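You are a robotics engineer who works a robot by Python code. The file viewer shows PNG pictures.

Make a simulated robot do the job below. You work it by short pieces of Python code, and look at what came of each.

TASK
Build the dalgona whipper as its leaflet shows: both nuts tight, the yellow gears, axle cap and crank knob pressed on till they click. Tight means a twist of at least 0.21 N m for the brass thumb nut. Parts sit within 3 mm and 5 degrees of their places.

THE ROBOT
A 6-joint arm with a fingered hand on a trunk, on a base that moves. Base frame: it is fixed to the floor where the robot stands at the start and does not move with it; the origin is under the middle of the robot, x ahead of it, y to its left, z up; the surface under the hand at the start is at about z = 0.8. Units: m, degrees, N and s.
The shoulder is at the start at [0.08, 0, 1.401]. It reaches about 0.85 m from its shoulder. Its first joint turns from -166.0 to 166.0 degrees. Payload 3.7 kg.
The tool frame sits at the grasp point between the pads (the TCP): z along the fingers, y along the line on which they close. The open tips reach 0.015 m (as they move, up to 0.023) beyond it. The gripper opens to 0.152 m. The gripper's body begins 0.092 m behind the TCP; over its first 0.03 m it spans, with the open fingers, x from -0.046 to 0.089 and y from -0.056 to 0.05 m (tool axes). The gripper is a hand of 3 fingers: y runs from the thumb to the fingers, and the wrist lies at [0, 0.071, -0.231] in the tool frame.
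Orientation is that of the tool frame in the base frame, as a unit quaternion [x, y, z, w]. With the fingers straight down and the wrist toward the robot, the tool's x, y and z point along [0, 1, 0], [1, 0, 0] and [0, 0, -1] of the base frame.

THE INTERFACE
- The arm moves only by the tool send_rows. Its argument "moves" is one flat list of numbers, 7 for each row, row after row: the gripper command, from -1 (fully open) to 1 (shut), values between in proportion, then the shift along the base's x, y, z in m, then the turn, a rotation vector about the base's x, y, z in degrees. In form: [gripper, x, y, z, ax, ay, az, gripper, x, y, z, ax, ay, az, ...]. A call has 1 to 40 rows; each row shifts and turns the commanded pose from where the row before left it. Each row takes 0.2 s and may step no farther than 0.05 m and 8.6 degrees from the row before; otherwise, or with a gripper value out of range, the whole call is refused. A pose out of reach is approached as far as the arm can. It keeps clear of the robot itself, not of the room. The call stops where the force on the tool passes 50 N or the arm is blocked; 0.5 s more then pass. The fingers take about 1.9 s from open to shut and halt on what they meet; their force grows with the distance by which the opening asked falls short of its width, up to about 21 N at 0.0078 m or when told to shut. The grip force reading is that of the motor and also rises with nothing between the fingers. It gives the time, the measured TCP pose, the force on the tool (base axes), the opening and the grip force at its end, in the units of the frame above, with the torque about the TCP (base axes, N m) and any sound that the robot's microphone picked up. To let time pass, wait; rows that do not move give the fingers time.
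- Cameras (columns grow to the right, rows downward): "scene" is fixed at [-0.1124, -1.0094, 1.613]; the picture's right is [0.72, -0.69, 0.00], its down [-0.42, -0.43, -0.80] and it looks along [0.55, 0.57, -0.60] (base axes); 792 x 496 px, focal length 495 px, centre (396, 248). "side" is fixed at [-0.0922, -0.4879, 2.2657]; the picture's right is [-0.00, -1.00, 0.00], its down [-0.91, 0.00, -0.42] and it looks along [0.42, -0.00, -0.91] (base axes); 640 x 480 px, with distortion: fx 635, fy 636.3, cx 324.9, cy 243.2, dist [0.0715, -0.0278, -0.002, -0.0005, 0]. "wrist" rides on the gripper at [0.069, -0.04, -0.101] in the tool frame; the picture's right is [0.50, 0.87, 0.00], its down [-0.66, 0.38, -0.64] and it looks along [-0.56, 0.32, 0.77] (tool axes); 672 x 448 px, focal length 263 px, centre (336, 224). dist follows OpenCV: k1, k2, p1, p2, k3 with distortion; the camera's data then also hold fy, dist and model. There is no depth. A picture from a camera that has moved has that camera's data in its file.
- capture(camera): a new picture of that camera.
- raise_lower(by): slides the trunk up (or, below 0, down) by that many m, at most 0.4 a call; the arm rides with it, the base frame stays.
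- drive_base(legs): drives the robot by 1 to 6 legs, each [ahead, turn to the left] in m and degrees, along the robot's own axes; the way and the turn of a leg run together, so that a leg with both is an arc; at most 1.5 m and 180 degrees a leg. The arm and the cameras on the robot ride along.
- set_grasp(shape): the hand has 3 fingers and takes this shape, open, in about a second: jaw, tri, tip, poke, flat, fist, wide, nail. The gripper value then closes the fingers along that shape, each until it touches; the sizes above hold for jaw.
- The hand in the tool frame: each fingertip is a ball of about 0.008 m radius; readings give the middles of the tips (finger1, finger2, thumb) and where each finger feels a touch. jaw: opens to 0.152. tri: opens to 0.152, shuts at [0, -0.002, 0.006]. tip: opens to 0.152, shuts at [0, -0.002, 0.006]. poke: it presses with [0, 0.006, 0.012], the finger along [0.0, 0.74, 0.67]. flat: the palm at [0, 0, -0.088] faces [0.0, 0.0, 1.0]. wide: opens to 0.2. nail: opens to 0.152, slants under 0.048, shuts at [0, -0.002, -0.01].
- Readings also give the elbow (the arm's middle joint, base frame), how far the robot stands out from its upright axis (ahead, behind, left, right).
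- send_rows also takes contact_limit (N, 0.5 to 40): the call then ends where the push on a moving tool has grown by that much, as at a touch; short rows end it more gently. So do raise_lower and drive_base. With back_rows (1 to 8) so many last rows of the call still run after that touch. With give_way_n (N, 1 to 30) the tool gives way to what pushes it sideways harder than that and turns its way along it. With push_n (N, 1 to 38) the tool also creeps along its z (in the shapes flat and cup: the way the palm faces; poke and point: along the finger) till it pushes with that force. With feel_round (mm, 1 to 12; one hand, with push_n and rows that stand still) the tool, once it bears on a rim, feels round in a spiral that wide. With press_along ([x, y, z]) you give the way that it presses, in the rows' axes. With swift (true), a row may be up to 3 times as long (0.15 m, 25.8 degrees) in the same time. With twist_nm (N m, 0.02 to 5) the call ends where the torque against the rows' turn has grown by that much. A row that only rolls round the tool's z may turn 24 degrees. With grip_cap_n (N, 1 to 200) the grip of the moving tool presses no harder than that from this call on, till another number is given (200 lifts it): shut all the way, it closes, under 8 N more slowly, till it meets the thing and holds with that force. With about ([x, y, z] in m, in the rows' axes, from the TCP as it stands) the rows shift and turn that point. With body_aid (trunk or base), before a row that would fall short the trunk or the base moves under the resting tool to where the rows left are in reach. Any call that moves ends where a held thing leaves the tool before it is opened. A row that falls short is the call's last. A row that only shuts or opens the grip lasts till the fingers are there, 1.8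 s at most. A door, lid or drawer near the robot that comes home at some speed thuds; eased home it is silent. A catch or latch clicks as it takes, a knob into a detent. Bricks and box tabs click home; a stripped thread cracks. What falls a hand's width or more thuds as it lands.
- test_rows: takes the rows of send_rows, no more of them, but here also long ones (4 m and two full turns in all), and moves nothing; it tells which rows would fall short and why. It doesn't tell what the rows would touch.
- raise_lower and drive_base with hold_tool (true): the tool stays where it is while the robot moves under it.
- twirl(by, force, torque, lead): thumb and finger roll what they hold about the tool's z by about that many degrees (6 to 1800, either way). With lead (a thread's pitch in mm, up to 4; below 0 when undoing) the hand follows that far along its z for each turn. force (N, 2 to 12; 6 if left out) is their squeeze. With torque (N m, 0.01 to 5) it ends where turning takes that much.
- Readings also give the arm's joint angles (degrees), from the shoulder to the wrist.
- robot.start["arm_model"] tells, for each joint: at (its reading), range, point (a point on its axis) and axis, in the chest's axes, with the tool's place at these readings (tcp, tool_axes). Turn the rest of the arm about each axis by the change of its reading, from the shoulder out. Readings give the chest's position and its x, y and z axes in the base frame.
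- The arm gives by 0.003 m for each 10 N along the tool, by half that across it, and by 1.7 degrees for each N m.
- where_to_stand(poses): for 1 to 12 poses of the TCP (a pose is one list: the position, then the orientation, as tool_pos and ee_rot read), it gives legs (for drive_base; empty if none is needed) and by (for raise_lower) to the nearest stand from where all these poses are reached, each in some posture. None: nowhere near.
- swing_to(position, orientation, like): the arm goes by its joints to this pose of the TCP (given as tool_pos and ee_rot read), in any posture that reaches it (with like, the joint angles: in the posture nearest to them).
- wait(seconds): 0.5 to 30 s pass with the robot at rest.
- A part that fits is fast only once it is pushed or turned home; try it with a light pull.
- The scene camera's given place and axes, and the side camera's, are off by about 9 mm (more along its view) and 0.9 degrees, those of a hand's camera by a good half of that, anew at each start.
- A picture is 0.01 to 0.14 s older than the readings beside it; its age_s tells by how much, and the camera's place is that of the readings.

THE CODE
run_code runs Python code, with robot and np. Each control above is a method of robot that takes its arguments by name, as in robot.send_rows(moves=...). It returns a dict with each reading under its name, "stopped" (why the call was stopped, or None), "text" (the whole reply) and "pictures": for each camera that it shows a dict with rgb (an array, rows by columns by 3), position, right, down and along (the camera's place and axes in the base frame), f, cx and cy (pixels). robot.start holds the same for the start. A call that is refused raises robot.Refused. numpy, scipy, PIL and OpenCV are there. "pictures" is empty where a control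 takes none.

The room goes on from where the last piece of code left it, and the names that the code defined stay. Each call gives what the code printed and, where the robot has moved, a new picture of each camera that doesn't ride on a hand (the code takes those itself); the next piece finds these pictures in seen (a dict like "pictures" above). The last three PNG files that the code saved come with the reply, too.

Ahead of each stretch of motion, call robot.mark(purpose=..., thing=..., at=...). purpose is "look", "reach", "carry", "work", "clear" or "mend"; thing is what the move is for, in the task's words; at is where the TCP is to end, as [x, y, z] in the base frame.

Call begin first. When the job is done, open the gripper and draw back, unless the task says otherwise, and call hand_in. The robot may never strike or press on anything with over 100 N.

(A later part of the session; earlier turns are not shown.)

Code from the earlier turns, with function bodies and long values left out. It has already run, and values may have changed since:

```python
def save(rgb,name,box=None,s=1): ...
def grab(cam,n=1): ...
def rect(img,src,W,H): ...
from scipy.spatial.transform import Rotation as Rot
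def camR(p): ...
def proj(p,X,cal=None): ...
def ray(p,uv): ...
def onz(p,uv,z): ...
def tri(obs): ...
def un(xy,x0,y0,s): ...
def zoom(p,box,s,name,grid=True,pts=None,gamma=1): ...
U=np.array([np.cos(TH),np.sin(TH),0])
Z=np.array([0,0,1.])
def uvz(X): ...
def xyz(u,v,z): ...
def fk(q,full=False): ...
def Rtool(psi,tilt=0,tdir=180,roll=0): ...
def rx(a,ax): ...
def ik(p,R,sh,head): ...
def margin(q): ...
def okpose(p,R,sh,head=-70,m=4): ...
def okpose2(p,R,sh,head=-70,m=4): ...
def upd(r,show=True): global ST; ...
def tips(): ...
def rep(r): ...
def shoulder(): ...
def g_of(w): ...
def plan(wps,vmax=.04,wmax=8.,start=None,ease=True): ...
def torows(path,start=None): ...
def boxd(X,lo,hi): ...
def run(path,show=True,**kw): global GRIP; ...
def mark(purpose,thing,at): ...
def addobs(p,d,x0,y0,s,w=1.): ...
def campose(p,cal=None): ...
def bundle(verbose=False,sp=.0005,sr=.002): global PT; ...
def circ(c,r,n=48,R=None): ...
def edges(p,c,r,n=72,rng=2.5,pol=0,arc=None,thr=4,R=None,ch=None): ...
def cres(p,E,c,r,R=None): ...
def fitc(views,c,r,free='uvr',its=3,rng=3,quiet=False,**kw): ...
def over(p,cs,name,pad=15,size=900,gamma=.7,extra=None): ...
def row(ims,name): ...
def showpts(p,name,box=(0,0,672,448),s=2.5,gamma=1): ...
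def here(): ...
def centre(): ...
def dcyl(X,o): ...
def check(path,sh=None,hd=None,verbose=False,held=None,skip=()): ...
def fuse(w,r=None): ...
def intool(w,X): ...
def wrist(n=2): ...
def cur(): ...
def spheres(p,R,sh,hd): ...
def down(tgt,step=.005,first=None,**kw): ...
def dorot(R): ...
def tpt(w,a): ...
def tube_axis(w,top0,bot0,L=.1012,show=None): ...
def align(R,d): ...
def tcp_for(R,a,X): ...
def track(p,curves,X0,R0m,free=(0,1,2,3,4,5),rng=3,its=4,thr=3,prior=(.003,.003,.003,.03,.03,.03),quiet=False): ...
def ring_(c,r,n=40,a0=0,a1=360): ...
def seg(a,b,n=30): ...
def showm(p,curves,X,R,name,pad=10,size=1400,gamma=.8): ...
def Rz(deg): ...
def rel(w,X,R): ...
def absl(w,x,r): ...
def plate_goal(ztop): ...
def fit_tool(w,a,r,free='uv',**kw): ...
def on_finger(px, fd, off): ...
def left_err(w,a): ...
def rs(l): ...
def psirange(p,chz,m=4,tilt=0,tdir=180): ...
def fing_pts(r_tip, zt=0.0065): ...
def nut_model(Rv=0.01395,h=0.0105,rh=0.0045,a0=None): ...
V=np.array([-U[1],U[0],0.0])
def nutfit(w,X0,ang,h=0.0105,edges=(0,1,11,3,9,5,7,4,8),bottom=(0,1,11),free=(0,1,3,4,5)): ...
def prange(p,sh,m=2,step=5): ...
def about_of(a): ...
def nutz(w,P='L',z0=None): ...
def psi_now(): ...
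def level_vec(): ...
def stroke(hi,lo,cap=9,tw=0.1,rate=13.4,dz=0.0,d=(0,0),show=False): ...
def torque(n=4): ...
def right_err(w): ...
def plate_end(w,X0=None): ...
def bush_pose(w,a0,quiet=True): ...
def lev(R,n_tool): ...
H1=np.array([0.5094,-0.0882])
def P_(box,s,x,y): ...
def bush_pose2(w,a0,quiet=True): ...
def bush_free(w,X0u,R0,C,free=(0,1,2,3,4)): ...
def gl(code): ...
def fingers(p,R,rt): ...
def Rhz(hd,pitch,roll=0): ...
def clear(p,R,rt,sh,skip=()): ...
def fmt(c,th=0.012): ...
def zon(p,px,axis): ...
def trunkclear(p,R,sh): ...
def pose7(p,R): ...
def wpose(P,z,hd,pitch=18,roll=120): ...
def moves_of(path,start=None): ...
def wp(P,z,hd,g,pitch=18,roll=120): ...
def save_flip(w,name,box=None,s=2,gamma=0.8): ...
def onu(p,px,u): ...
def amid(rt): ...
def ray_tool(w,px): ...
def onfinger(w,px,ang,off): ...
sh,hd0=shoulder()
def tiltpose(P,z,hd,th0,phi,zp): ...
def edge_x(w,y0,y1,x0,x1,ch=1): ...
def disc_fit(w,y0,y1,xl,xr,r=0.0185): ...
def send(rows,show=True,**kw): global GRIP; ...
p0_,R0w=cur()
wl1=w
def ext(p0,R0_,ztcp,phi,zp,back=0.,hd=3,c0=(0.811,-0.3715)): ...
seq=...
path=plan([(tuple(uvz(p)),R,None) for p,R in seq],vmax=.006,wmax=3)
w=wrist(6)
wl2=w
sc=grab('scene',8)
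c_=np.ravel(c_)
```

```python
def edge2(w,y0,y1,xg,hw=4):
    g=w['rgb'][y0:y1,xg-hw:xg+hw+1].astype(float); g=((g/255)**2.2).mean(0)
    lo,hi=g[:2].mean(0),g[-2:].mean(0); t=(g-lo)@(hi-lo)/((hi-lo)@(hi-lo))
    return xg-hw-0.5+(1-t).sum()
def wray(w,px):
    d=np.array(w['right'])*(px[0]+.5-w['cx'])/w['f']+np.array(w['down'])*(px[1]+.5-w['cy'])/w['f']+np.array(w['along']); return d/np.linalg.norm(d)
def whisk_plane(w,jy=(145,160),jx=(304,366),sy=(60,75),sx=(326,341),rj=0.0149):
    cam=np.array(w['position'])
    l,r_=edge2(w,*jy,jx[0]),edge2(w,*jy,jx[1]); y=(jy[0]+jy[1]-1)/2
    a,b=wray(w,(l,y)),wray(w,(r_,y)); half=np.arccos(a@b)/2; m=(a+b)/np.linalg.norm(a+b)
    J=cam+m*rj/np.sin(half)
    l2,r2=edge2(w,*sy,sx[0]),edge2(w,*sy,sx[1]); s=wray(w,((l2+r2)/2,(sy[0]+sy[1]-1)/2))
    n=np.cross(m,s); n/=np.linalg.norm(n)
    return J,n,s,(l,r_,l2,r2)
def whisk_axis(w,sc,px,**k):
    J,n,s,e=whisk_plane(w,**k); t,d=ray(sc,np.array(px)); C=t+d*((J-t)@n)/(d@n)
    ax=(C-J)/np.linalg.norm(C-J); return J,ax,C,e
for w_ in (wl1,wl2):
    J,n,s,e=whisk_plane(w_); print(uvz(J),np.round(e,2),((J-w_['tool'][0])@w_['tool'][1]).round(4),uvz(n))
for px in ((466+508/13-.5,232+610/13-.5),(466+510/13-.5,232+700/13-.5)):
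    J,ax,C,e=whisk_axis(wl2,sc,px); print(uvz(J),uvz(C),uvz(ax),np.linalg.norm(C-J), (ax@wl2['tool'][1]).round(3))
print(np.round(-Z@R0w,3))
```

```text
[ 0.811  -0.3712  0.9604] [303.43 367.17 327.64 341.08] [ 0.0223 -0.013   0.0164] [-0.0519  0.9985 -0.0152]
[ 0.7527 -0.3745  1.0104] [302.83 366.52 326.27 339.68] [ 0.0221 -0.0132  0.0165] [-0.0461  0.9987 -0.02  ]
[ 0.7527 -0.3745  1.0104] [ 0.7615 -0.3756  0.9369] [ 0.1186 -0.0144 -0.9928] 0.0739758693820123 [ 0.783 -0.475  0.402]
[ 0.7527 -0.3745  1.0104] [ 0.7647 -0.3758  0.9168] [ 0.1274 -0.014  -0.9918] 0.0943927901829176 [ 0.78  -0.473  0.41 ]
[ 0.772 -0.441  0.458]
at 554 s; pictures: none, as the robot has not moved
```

```python
def upright(R,ax_t):
    a=R@ax_t; c=np.cross(a,-Z); s=np.linalg.norm(c)
    return Rot.from_rotvec(c/s*np.arcsin(s)).as_matrix()@R if s>1e-9 else R
axt=np.array([0.782,-0.474,0.406]); axt/=np.linalg.norm(axt); Jt=np.array([0.0221,-0.0132,0.0165])
def wk(P,zJ,hd,lean=0):
    R=upright(Rhz(hd,24,120),axt)
    if lean:
        h=np.cos(np.radians(hd))*U+np.sin(np.radians(hd))*V; R=Rot.from_rotvec(np.cross(h,Z)*np.radians(lean)).as_matrix()@R
    return (tuple(uvz(xyz(P[0],P[1],zJ)-R@Jt)),R,None)
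wps=[wk((0.68,-0.345),1.02,8,4),wk((0.60,-0.215),1.04,18),wk((0.54,-0.11),1.043,23),wk(H1,1.038,24)]
path=plan(wps,vmax=.028,wmax=4); check(path,skip=('disc1','stub1'))
print(robot.test_rows(moves=moves_of(path))['text'])
mark('carry','whisk',wps[-1][0])
r=run(path)
w=wrist(6); sc=grab('scene',8); sd=grab('side',8); print(here())
c_=np.ravel(proj(sc,xyz(H1[0],H1[1],0.96)))
pts=np.vstack([proj(sc,circ((H1[0],H1[1],0.9325),0.0155,24)),proj(sc,np.array([xyz(H1[0],H1[1],z_) for z_ in np.arange(0.93,1.04,0.01)]))])
bx_=(int(c_[0])-35,int(c_[1])-40,int(c_[0])+35,int(c_[1])+30); print(bx_)
zoom(sc,bx_,13,'a.png',gamma=0.7,pts=pts)
save_flip(w,'b.png',(200,0,470,290),3)
```

```text
rows 15 min shelf,table,obst,margin [0.02  0.146 0.079 9.559] {} max dq [9. 4. 0. 6. 4. 5. 5.] end q [-112.  -19.    0.  136.  -52. -100.  -19.]
every row is in reach
fingertips at the last pose, as now bent (base frame): [[0.444, -0.251, 1.063], [0.449, -0.261, 1.076], [0.445, -0.271, 1.063]]
t 557.2 stop None | uvz [ 0.5065 -0.0913  1.0702] psi 100.5 zaxis [ 0.831  0.379 -0.407] F [-0.5  1.1  0.3] T [-0.032 -0.001  0.03 ] w 0.0087 gf 3.7 q [-111.6, -19.3, 0.0, 137.0, -52.2, -100.5, -19.5] ch 1.442
    fingertips: [[0.0104, 0.0056, 0.0052], [-0.0069, 0.0036, 0.004], [0.0001, -0.0114, 0.0053]]
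    touch: [[0.0058, 0.0016, 0.0067], -, [0.0035, -0.0069, 0.0072]]
    joints allow a turn about the tool's z of: [200.0, -130.0]
[ 0.5064 -0.0915  1.0701]
(307, 185, 377, 255)
at 557 s; pictures: scene, side, a.png, b.png
```

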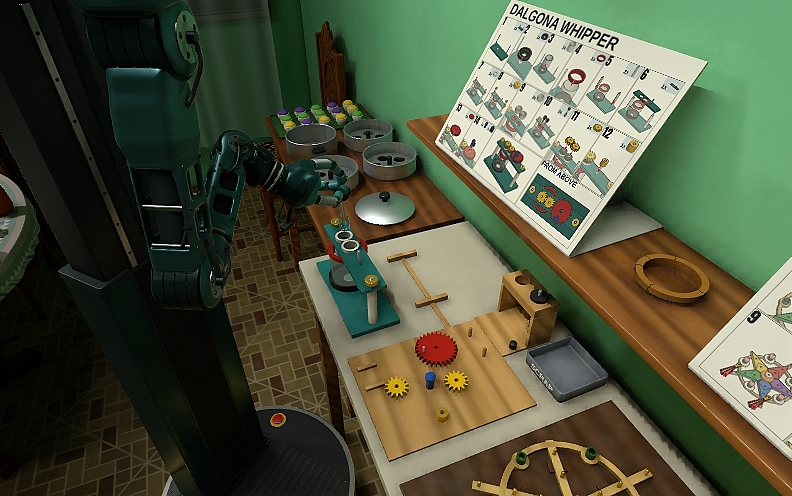

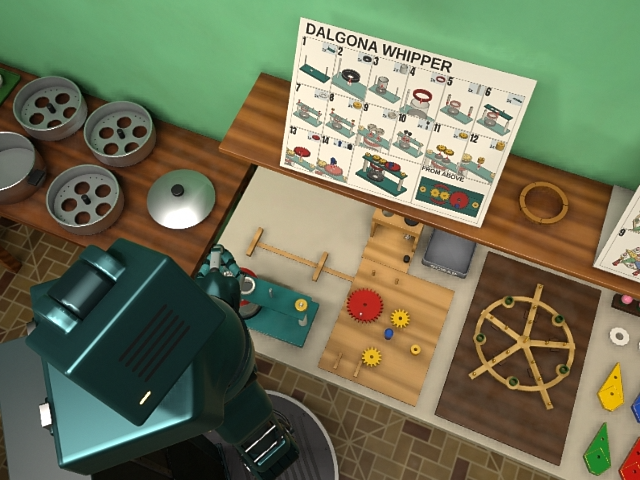

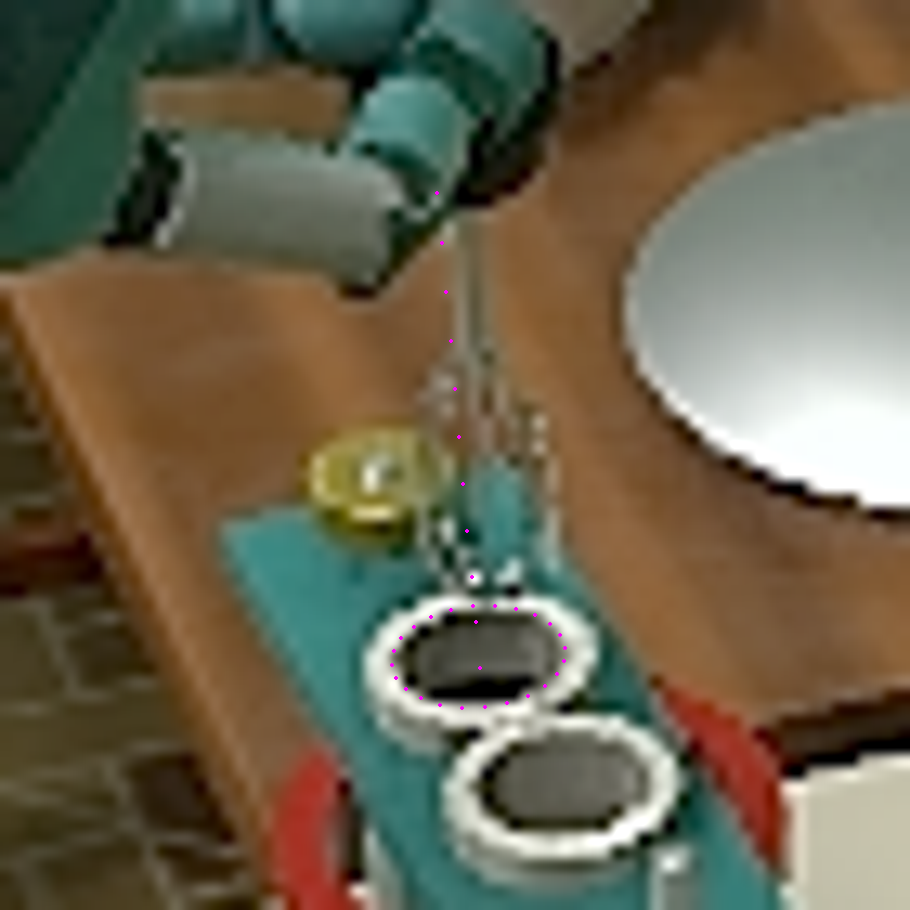

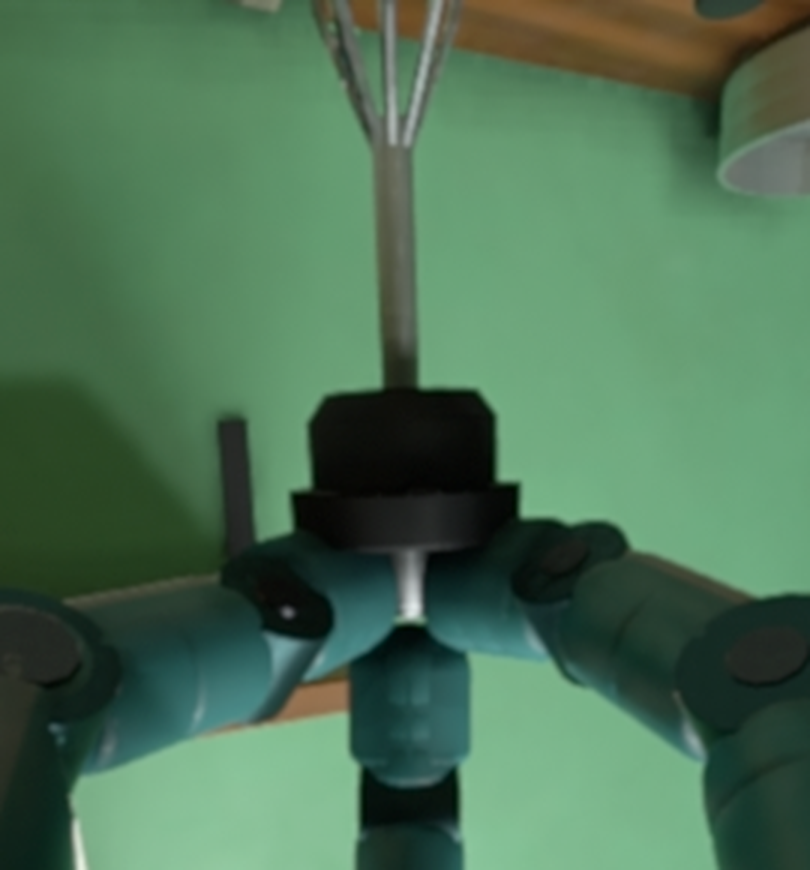

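```python
wl3=w; sc3=sc
kw3=dict(jy=(145,160),jx=(303,365),sy=(60,75),sx=(325,338))
for px in ((307+488/13-.5,185+510/13-.5),(307+474/13-.5,185+300/13-.5),(307+492/13-.5,185+580/13-.5)):
    J,ax,C,e=whisk_axis(w,sc,px,**kw3); print(uvz(J),uvz(C),uvz(ax),np.round(e,2), (ax@w['tool'][1]).round(3),((J-w['tool'][0])@w['tool'][1]).round(4))
print(H1)
zoom(sc,(327,200,362,240),24,'a.png',gamma=0.7)
```

```text
[ 0.5112 -0.0894  1.0399] [ 0.5131 -0.0895  0.9642] [ 0.0244 -0.0013 -0.9997] [302.31 365.69 324.31 337.83] [ 0.766 -0.482  0.426] [ 0.0217 -0.0134  0.0171]
[ 0.5112 -0.0894  1.0399] [ 0.5141 -0.0885  1.0074] [ 0.0877  0.0264 -0.9958] [302.31 365.69 324.31 337.83] [ 0.738 -0.466  0.487] [ 0.0217 -0.0134  0.0171]
[ 0.5112 -0.0894  1.0399] [ 0.5126 -0.0899  0.9494] [ 0.015  -0.0054 -0.9999] [302.31 365.69 324.31 337.83] [ 0.77  -0.484  0.416] [ 0.0217 -0.0134  0.0171]
[ 0.5094 -0.0882]
at 557 s; pictures: a.png
```

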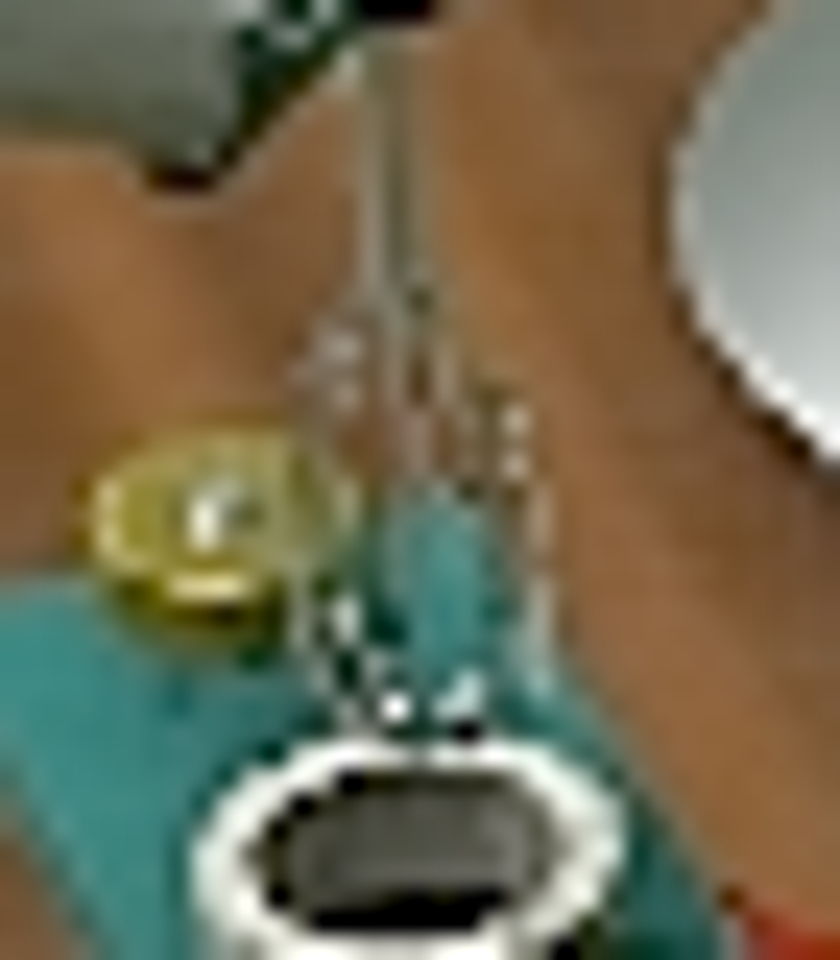

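```python
mark('carry','whisk',here()+np.array([-0.0025,0.0013,-0.088]))
rows=[(None,(-0.0015,0.0008,-0.003)),(None,(-0.001,0.0005,-0.004))]+[(None,(0,0,-0.005))]*16
r=send(rows,contact_limit=2)
w=wrist(6); print(here())
save_flip(w,'b.png',(230,60,440,260),5,0.7)
```

```text
t 560.6 stop stopped in row 15: the held thing left the tool; the commanded pose is now the measured one | uvz [ 0.5043 -0.089   1.0056] psi 100.6 zaxis [ 0.83   0.38  -0.408] F [-0.2 -0.2  0.3] T [ 0.022 -0.002  0.02 ] w 0.0 gf 3.1 q [-112.6, -21.8, 0.0, 123.9, -51.1, -91.5, -6.7] ch 1.442
    fingertips: [[0.0085, 0.0031, 0.0075], [-0.0072, 0.0047, 0.0055], [0.0001, -0.0087, 0.0067]]
    joints allow a turn about the tool's z of: [200.0, -130.0]
    stopped in row 15: the held thing left the tool; the commanded pose is now the measured one
[ 0.504  -0.0891  1.005 ]
at 561 s; pictures: scene, side, b.png
```

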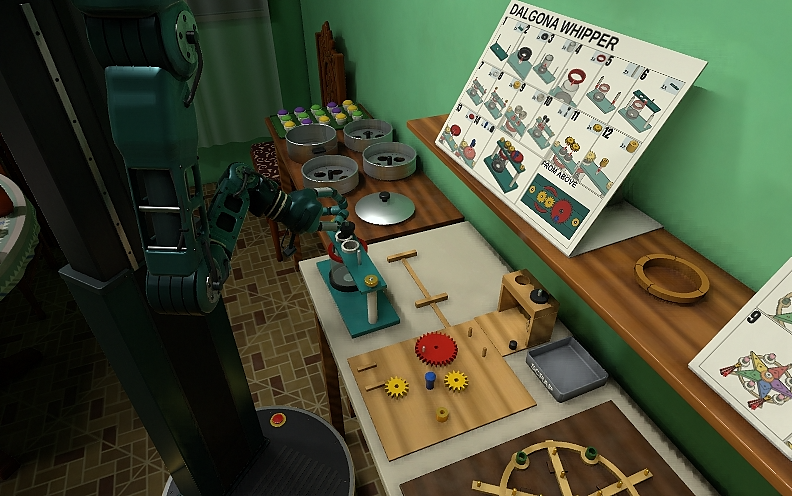

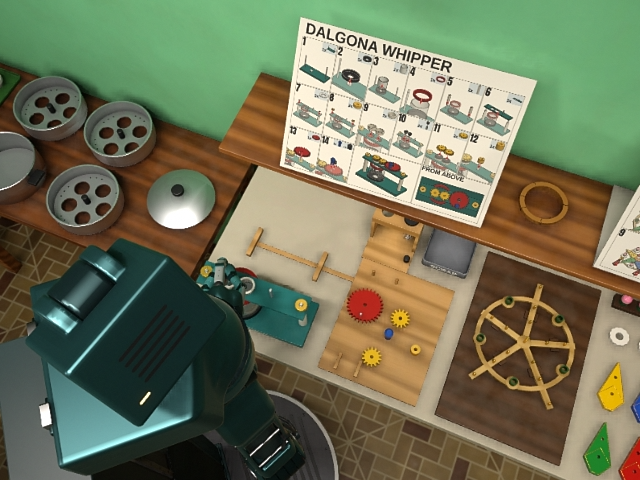

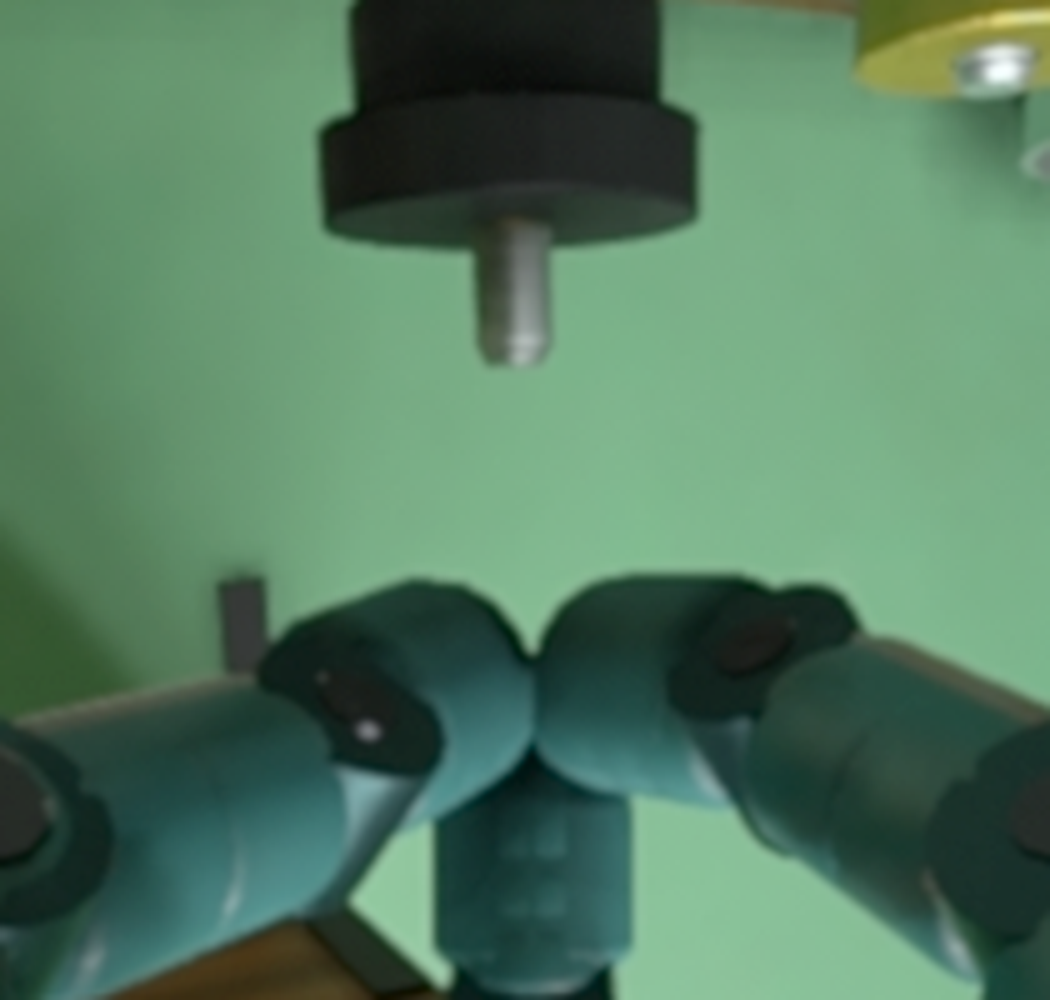

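```python
wd1=w
sc=grab('scene',8); sd=grab('side',8)
pts=np.vstack([proj(sc,np.array([xyz(H1[0],H1[1],z_) for z_ in np.arange(0.82,0.99,0.01)]))])
zoom(sc,(315,205,385,300),10,'a.png',gamma=0.6,pts=pts)
im=zoom(w,(220,0,480,150),4,'b.png',gamma=0.6,pts=np.vstack([proj(w,circ((H1[0],H1[1],0.9325),0.0207,40)),proj(w,np.array([xyz(H1[0],H1[1],z_) for z_ in np.arange(0.93,0.99,0.005)]))]))
save_flip(w,'c.png',None,2,0.7)
```

```text
at 561 s; pictures: a.png, b.png, c.png
```

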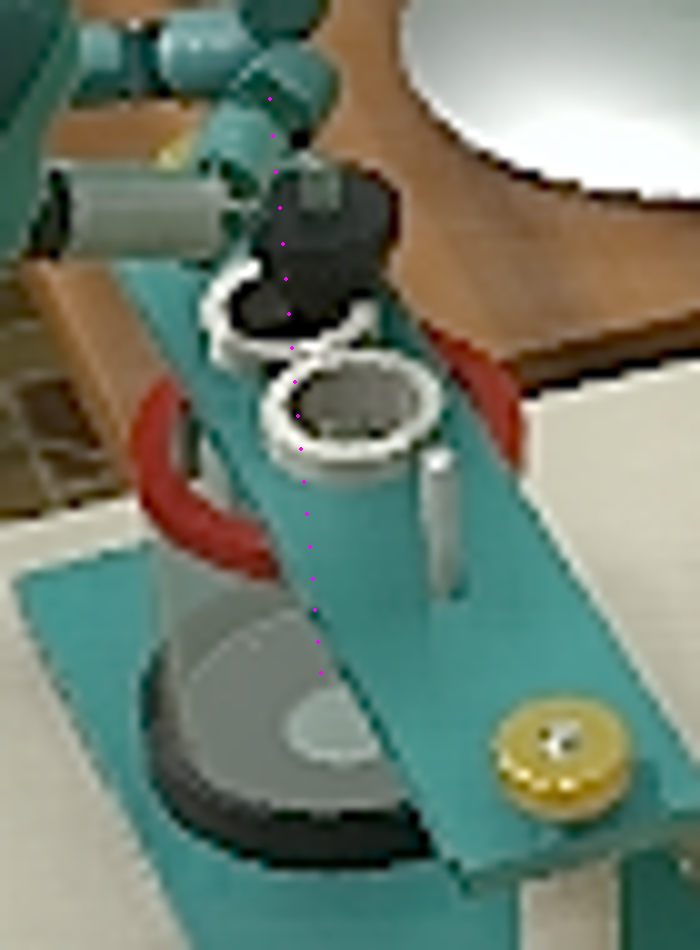

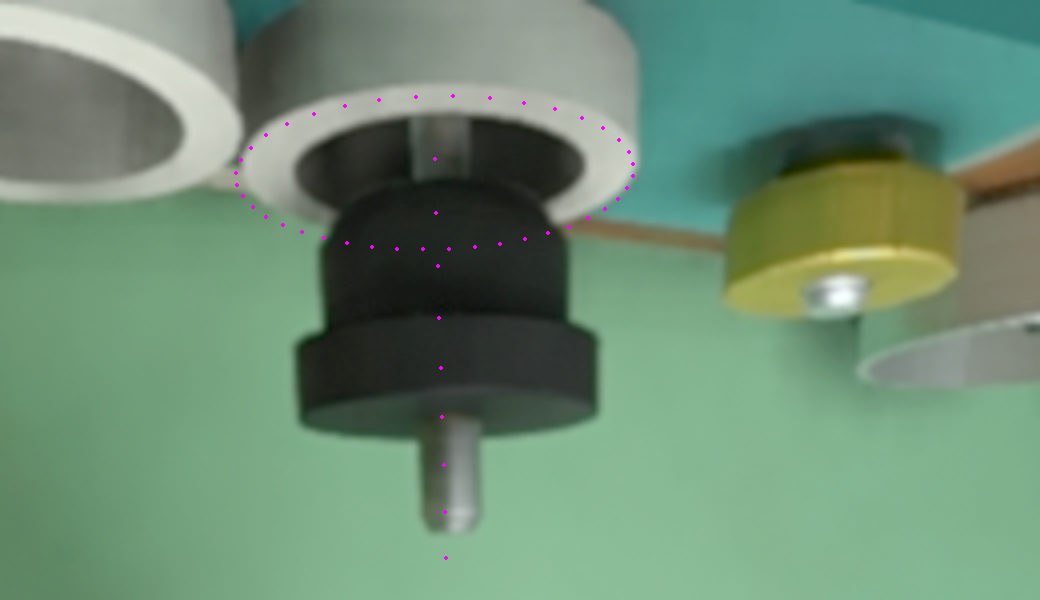

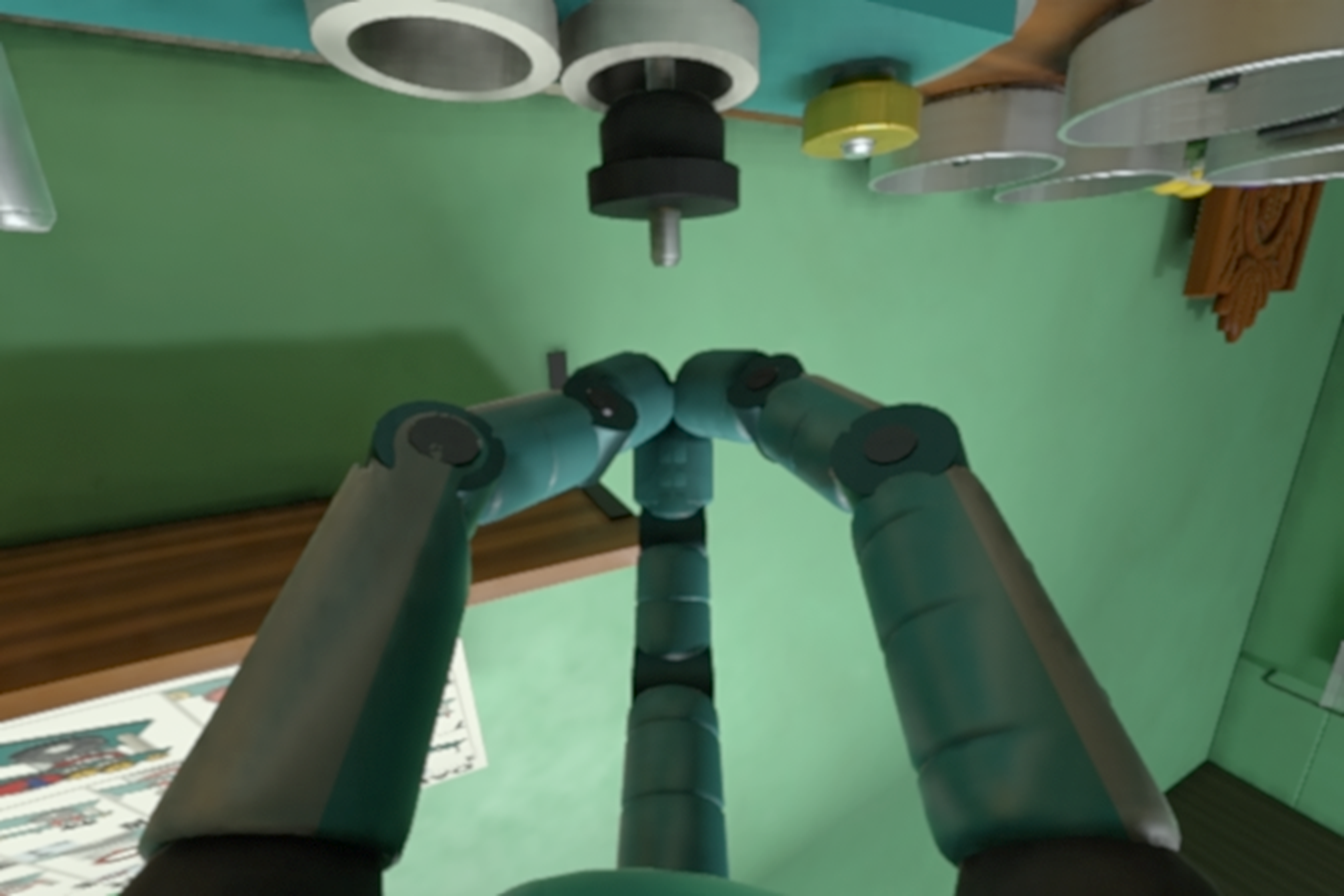

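```python
def cyl_fit(w,y0,y1,xl,xr,r):
    el=edge2(w,y0,y1,xl); er=edge2(w,y0,y1,xr); y=(y0+y1-1)/2
    cam=uvz(np.array(w['position'])); A=[];b=[]
    for e,s in ((el,1),(er,-1)):
        d=wray(w,(e,y)); d=np.array([d@U,d@V]); d/=np.linalg.norm(d)
        n=np.array([-d[1],d[0]]); A.append(n); b.append(n@cam[:2]+s*r)
    return np.linalg.solve(A,b).round(4),round(el,2),round(er,2)
d1=cyl_fit(w,90,100,294,369,0.0185); j1=cyl_fit(w,64,76,301,362,0.0149); print(d1,j1)
c=d1[0]
for px in ((220+450/4-.5,531/4-.5),(220+450/4-.5,416/4-.5)): print(zon(w,px,c))
ptsA=np.vstack([circ((c[0],c[1],z_),0.0185,30) for z_ in (0.949,0.956)]+[circ((H1[0],H1[1],0.9325),0.0207,30),circ((H1[0],H1[1],0.9325),0.0155,30)])
zoom(w,(260,0,400,150),7,'b.png',gamma=0.6,pts=proj(w,ptsA))
zoom(sc,(330,210,365,250),24,'a.png',gamma=0.6,pts=proj(sc,ptsA))
print(fitc([w],(H1[0],H1[1],0.9325),0.0207,free=(0,1)) if False else '')
```

```text
(array([ 0.5192, -0.083 ]), np.float64(292.86), np.float64(369.7)) (array([ 0.519 , -0.0831]), np.float64(299.12), np.float64(362.33))
[ 0.5194 -0.0834  0.9664]
[ 0.5192 -0.083   0.9532]
at 561 s; pictures: b.png, a.png
```

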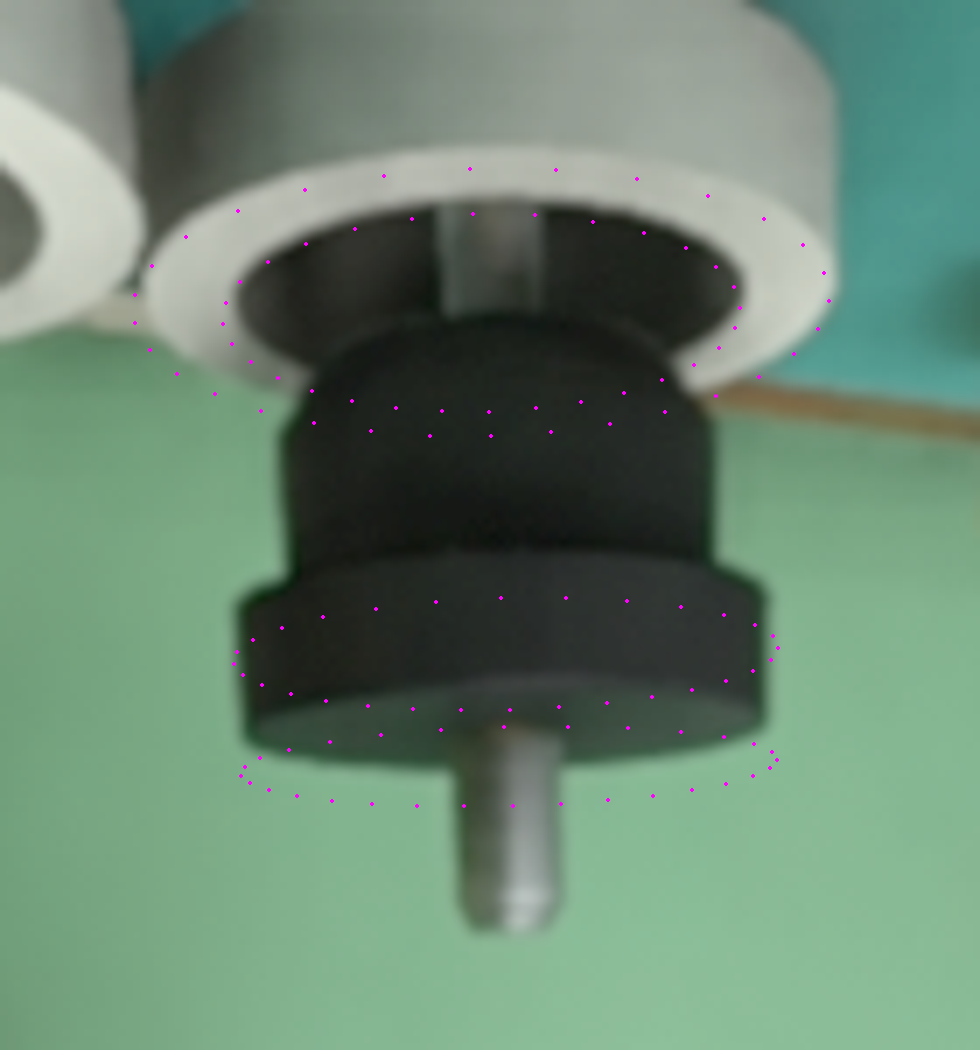

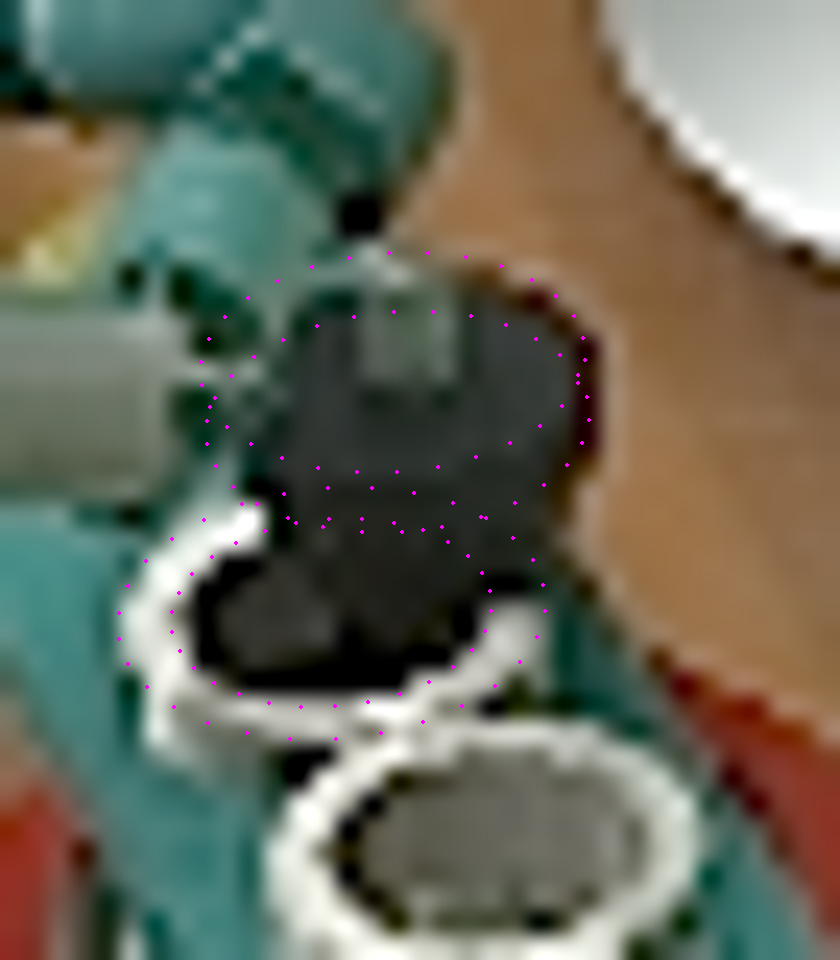

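```python
apin=np.array([0.0047,-0.0027,0.005])
Rk=upright(Rhz(24,22,120),np.array([0.866*np.cos(np.radians(22)),-0.5*np.cos(np.radians(22)),np.sin(np.radians(22))]))
h24=np.cos(np.radians(24))*U+np.sin(np.radians(24))*V
Xs=xyz(0.5192,-0.083,0.9532+0.0108)
ppre=Xs-Rk@apin-0.011*h24+0.0022*Z
print(uvz(ppre), here())
path=plan([(tuple(uvz(ppre+0.012*Z-0.002*h24)),Rk,g_of(0.017)),(tuple(uvz(ppre)),Rk,g_of(0.017))],vmax=.012)
mark('mend','whisk',uvz(ppre))
r=run(path,grip_cap_n=10)
w=wrist(6); print(here(),[uvz(t) for t in tips()])
save_flip(w,'b.png',(230,90,440,260),5,0.7)
```

```text
[ 0.5068 -0.0885  0.9731] [ 0.504  -0.0891  1.005 ]
t 561.9 stop None | uvz [ 0.5076 -0.0893  0.974 ] psi 101.6 zaxis [ 0.846  0.376 -0.378] F [ 0.   0.  -0.1] T [-0.004  0.009  0.02 ] w 0.0173 gf 0.1 q [-113.3, -21.7, 0.0, 115.3, -53.6, -86.3, 0.8] ch 1.442
    fingertips: [[0.0141, 0.0076, 0.0058], [-0.0143, 0.0082, 0.0066], [0.0008, -0.0165, 0.0052]]
    joints allow a turn about the tool's z of: [210.0, -130.0]
[ 0.507  -0.0896  0.9731] [array([ 0.5035, -0.0762,  0.9631]), array([ 0.5183, -0.0846,  0.9858]), array([ 0.5139, -0.1017,  0.9628])]
at 562 s; pictures: scene, side, b.png
```

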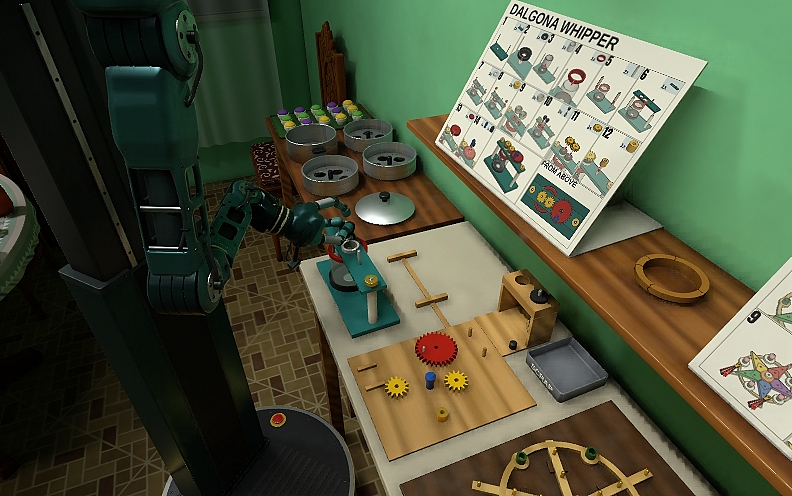

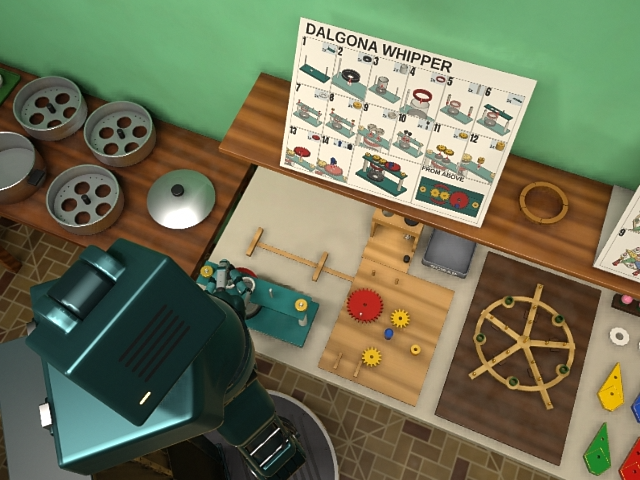

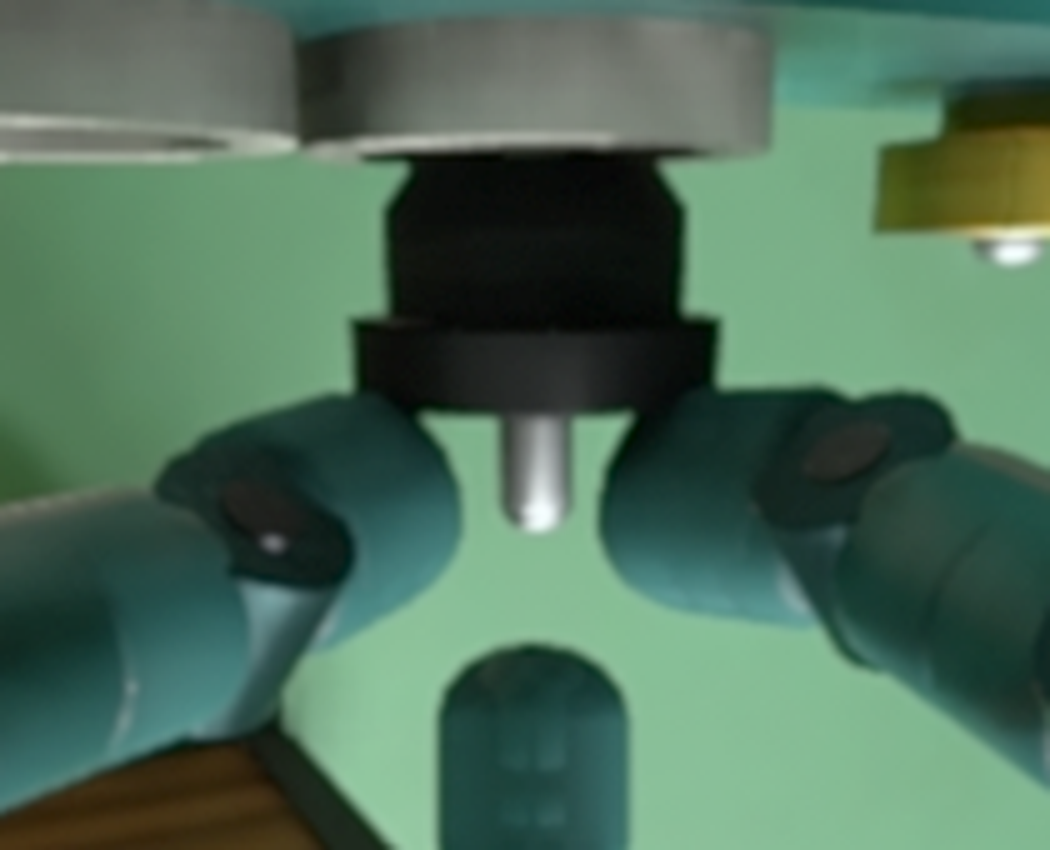

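```python
d1=cyl_fit(w,156,165,301,373,0.0185); j1=cyl_fit(w,136,150,307,366,0.0149); print(d1,j1)
c=(d1[0]+j1[0])/2
print('stub top',zon(w,(230+537/5-.5,90+531/5-.5),c))
p_,R_=w['tool']; cam=uvz(np.array(w['position'])); print(cam)
fr=c-0.0185*np.array([np.cos(np.radians(24)),np.sin(np.radians(24))])
print('disc front top',zon(w,(230+537/5-.5,90+414/5-.5),fr),'front bottom',zon(w,(230+537/5-.5,90+331/5-.5),fr))
print('pinch now',uvz(p_+R_@apin))
fr=np.array(H1)-0.0207*np.array([np.cos(np.radians(24)),np.sin(np.radians(24))])
print('bush',cyl_fit(w,100,115,290,384,0.0207),zon(w,(230+537/5-.5,90+138/5-.5),fr))
```

```text
(array([ 0.5184, -0.0838]), np.float64(299.48), np.float64(373.9)) (array([ 0.5181, -0.0841]), np.float64(305.95), np.float64(367.07))
stub top [ 0.5183 -0.0841  0.9662]
[ 0.3949 -0.1392  0.937 ]
disc front top [ 0.5014 -0.0916  0.9521] front bottom [ 0.5014 -0.0916  0.9451]
pinch now [ 0.5094 -0.0885  0.9661]
bush (array([ 0.5089, -0.0882]), np.float64(288.49), np.float64(384.62)) [ 0.4904 -0.0964  0.9308]
at 562 s; pictures: none, as the robot has not moved
```

```python
mark('reach','whisk',here()+np.array([0.0089,0.0045,0]))
r=send([(None,(0.005,0.0025,0)),(None,(0.0037,0.002,-0.0003))])
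w=wrist(6); print(here(),[uvz(t) for t in tips()])
d1=cyl_fit(w,162,168,297,376,0.0185); j1=cyl_fit(w,140,154,304,368,0.0149); print(d1,j1)
p_,R_=w['tool']; print('pinch now',uvz(p_+R_@apin))
save_flip(w,'b.png',(230,90,440,260),5,0.7)
```

```text
t 562.5 stop None | uvz [ 0.5164 -0.0848  0.9753] psi 101.7 zaxis [ 0.846  0.376 -0.378] F [-0.1  0.6  0.1] T [ 0.004 -0.009 -0.02 ] w 0.0173 gf 0.1 q [-111.3, -20.4, 0.0, 114.5, -53.3, -85.0, -0.8] ch 1.442
    fingertips: [[0.0141, 0.0076, 0.0058], [-0.0143, 0.0082, 0.0066], [0.0008, -0.0165, 0.0052]]
    joints allow a turn about the tool's z of: [210.0, -130.0]
[ 0.5156 -0.0852  0.9742] [array([ 0.5121, -0.0718,  0.9642]), array([ 0.5269, -0.0802,  0.987 ]), array([ 0.5226, -0.0973,  0.964 ])]
(array([ 0.5184, -0.0839]), np.float64(295.73), np.float64(375.6)) (array([ 0.5183, -0.084 ]), np.float64(302.74), np.float64(368.2))
pinch now [ 0.518  -0.0841  0.9673]
at 563 s; pictures: scene, side, b.png
```

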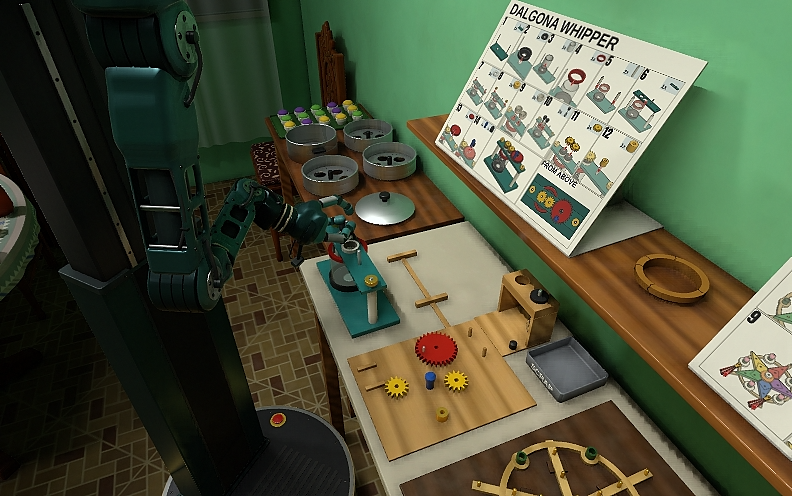

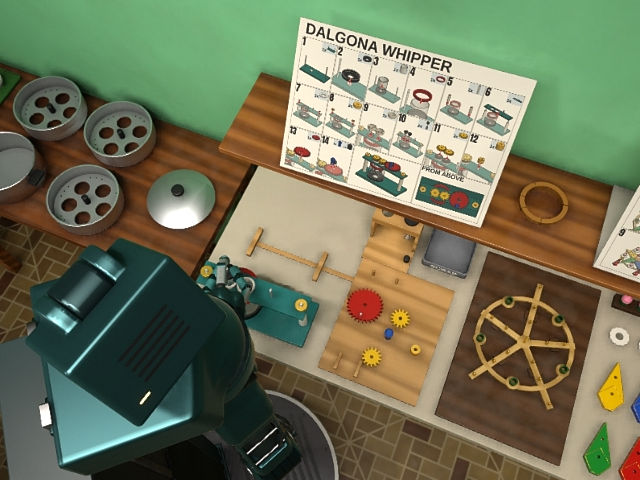

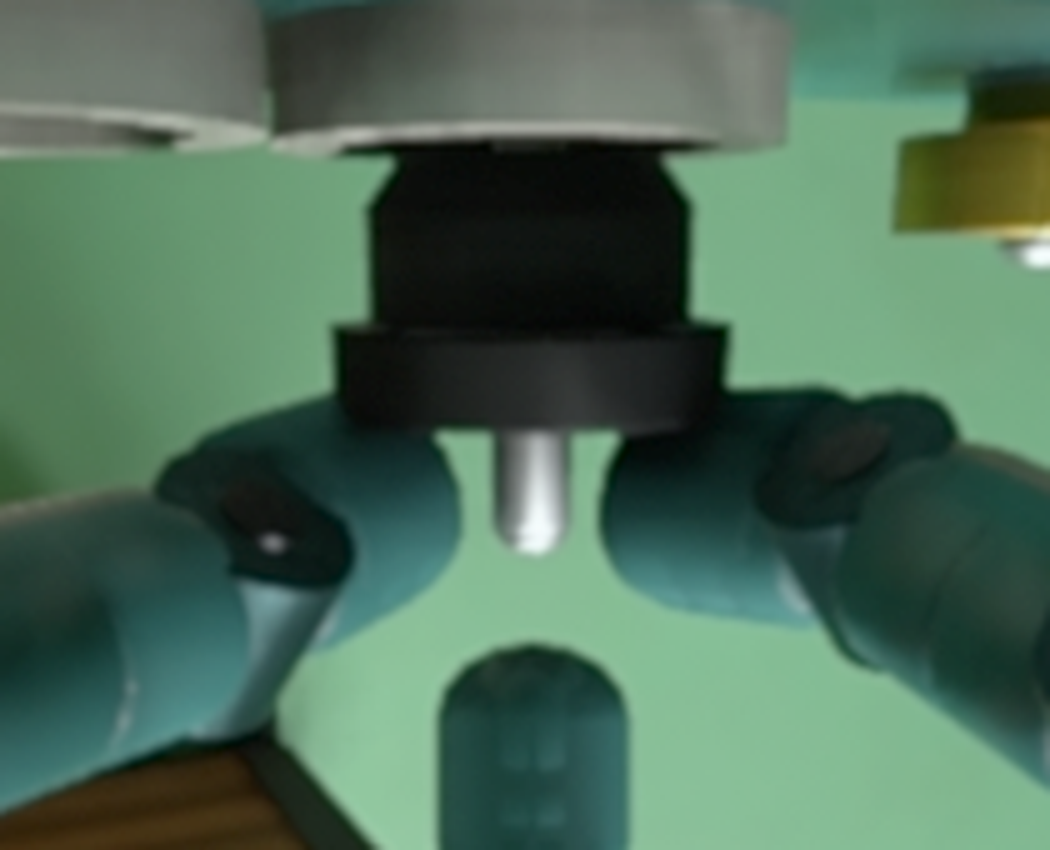

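```python
mark('reach','whisk',here()+np.array([0.0003,0,-0.0045]))
r=send([(None,(0.0004,0.0002,-0.0022)),(1,(0,0,-0.0023)),(None,(0,0,0)),(None,(0,0,0)),(None,(0,0,0))],grip_cap_n=10)
w=wrist(6); print(here(),[uvz(t) for t in tips()])
d1=cyl_fit(w,166,171,297,376,0.0185); j1=cyl_fit(w,147,160,304,368,0.0149); print(d1,j1)
p_,R_=w['tool']; print('pinch now',uvz(p_+R_@apin))
save_flip(w,'b.png',(230,90,440,260),5,0.7)
```

```text
t 564.0 stop None | uvz [ 0.516  -0.0843  0.9695] psi 101.8 zaxis [ 0.849  0.377 -0.37 ] F [-0.1  0.3  3.2] T [0.032 0.001 0.01 ] w 0.0076 gf 10.1 q [-111.6, -20.3, 0.0, 113.4, -53.6, -84.4, 0.5] ch 1.442
    mean force: [-0.29, -0.52, 4.65]
    fingertips: [[0.0086, 0.0055, 0.0054], [-0.0036, 0.0025, 0.0038], [0.0001, -0.0122, 0.0045]]
    touch: [[0.0083, 0.0013, 0.0055], [0.0007, -0.0003, 0.0056], [0.003, -0.0078, 0.0052]]
    joints allow a turn about the tool's z of: [210.0, -130.0]
[ 0.5157 -0.0845  0.969 ] [array([ 0.515 , -0.0749,  0.9626]), array([ 0.5202, -0.0821,  0.9716]), array([ 0.5216, -0.0933,  0.9615])]
(array([ 0.5185, -0.0835]), np.float64(295.0), np.float64(374.72)) (array([ 0.5188, -0.0834]), np.float64(302.17), np.float64(367.06))
pinch now [ 0.5181 -0.0834  0.9621]
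at 564 s; pictures: scene, side, b.png
```

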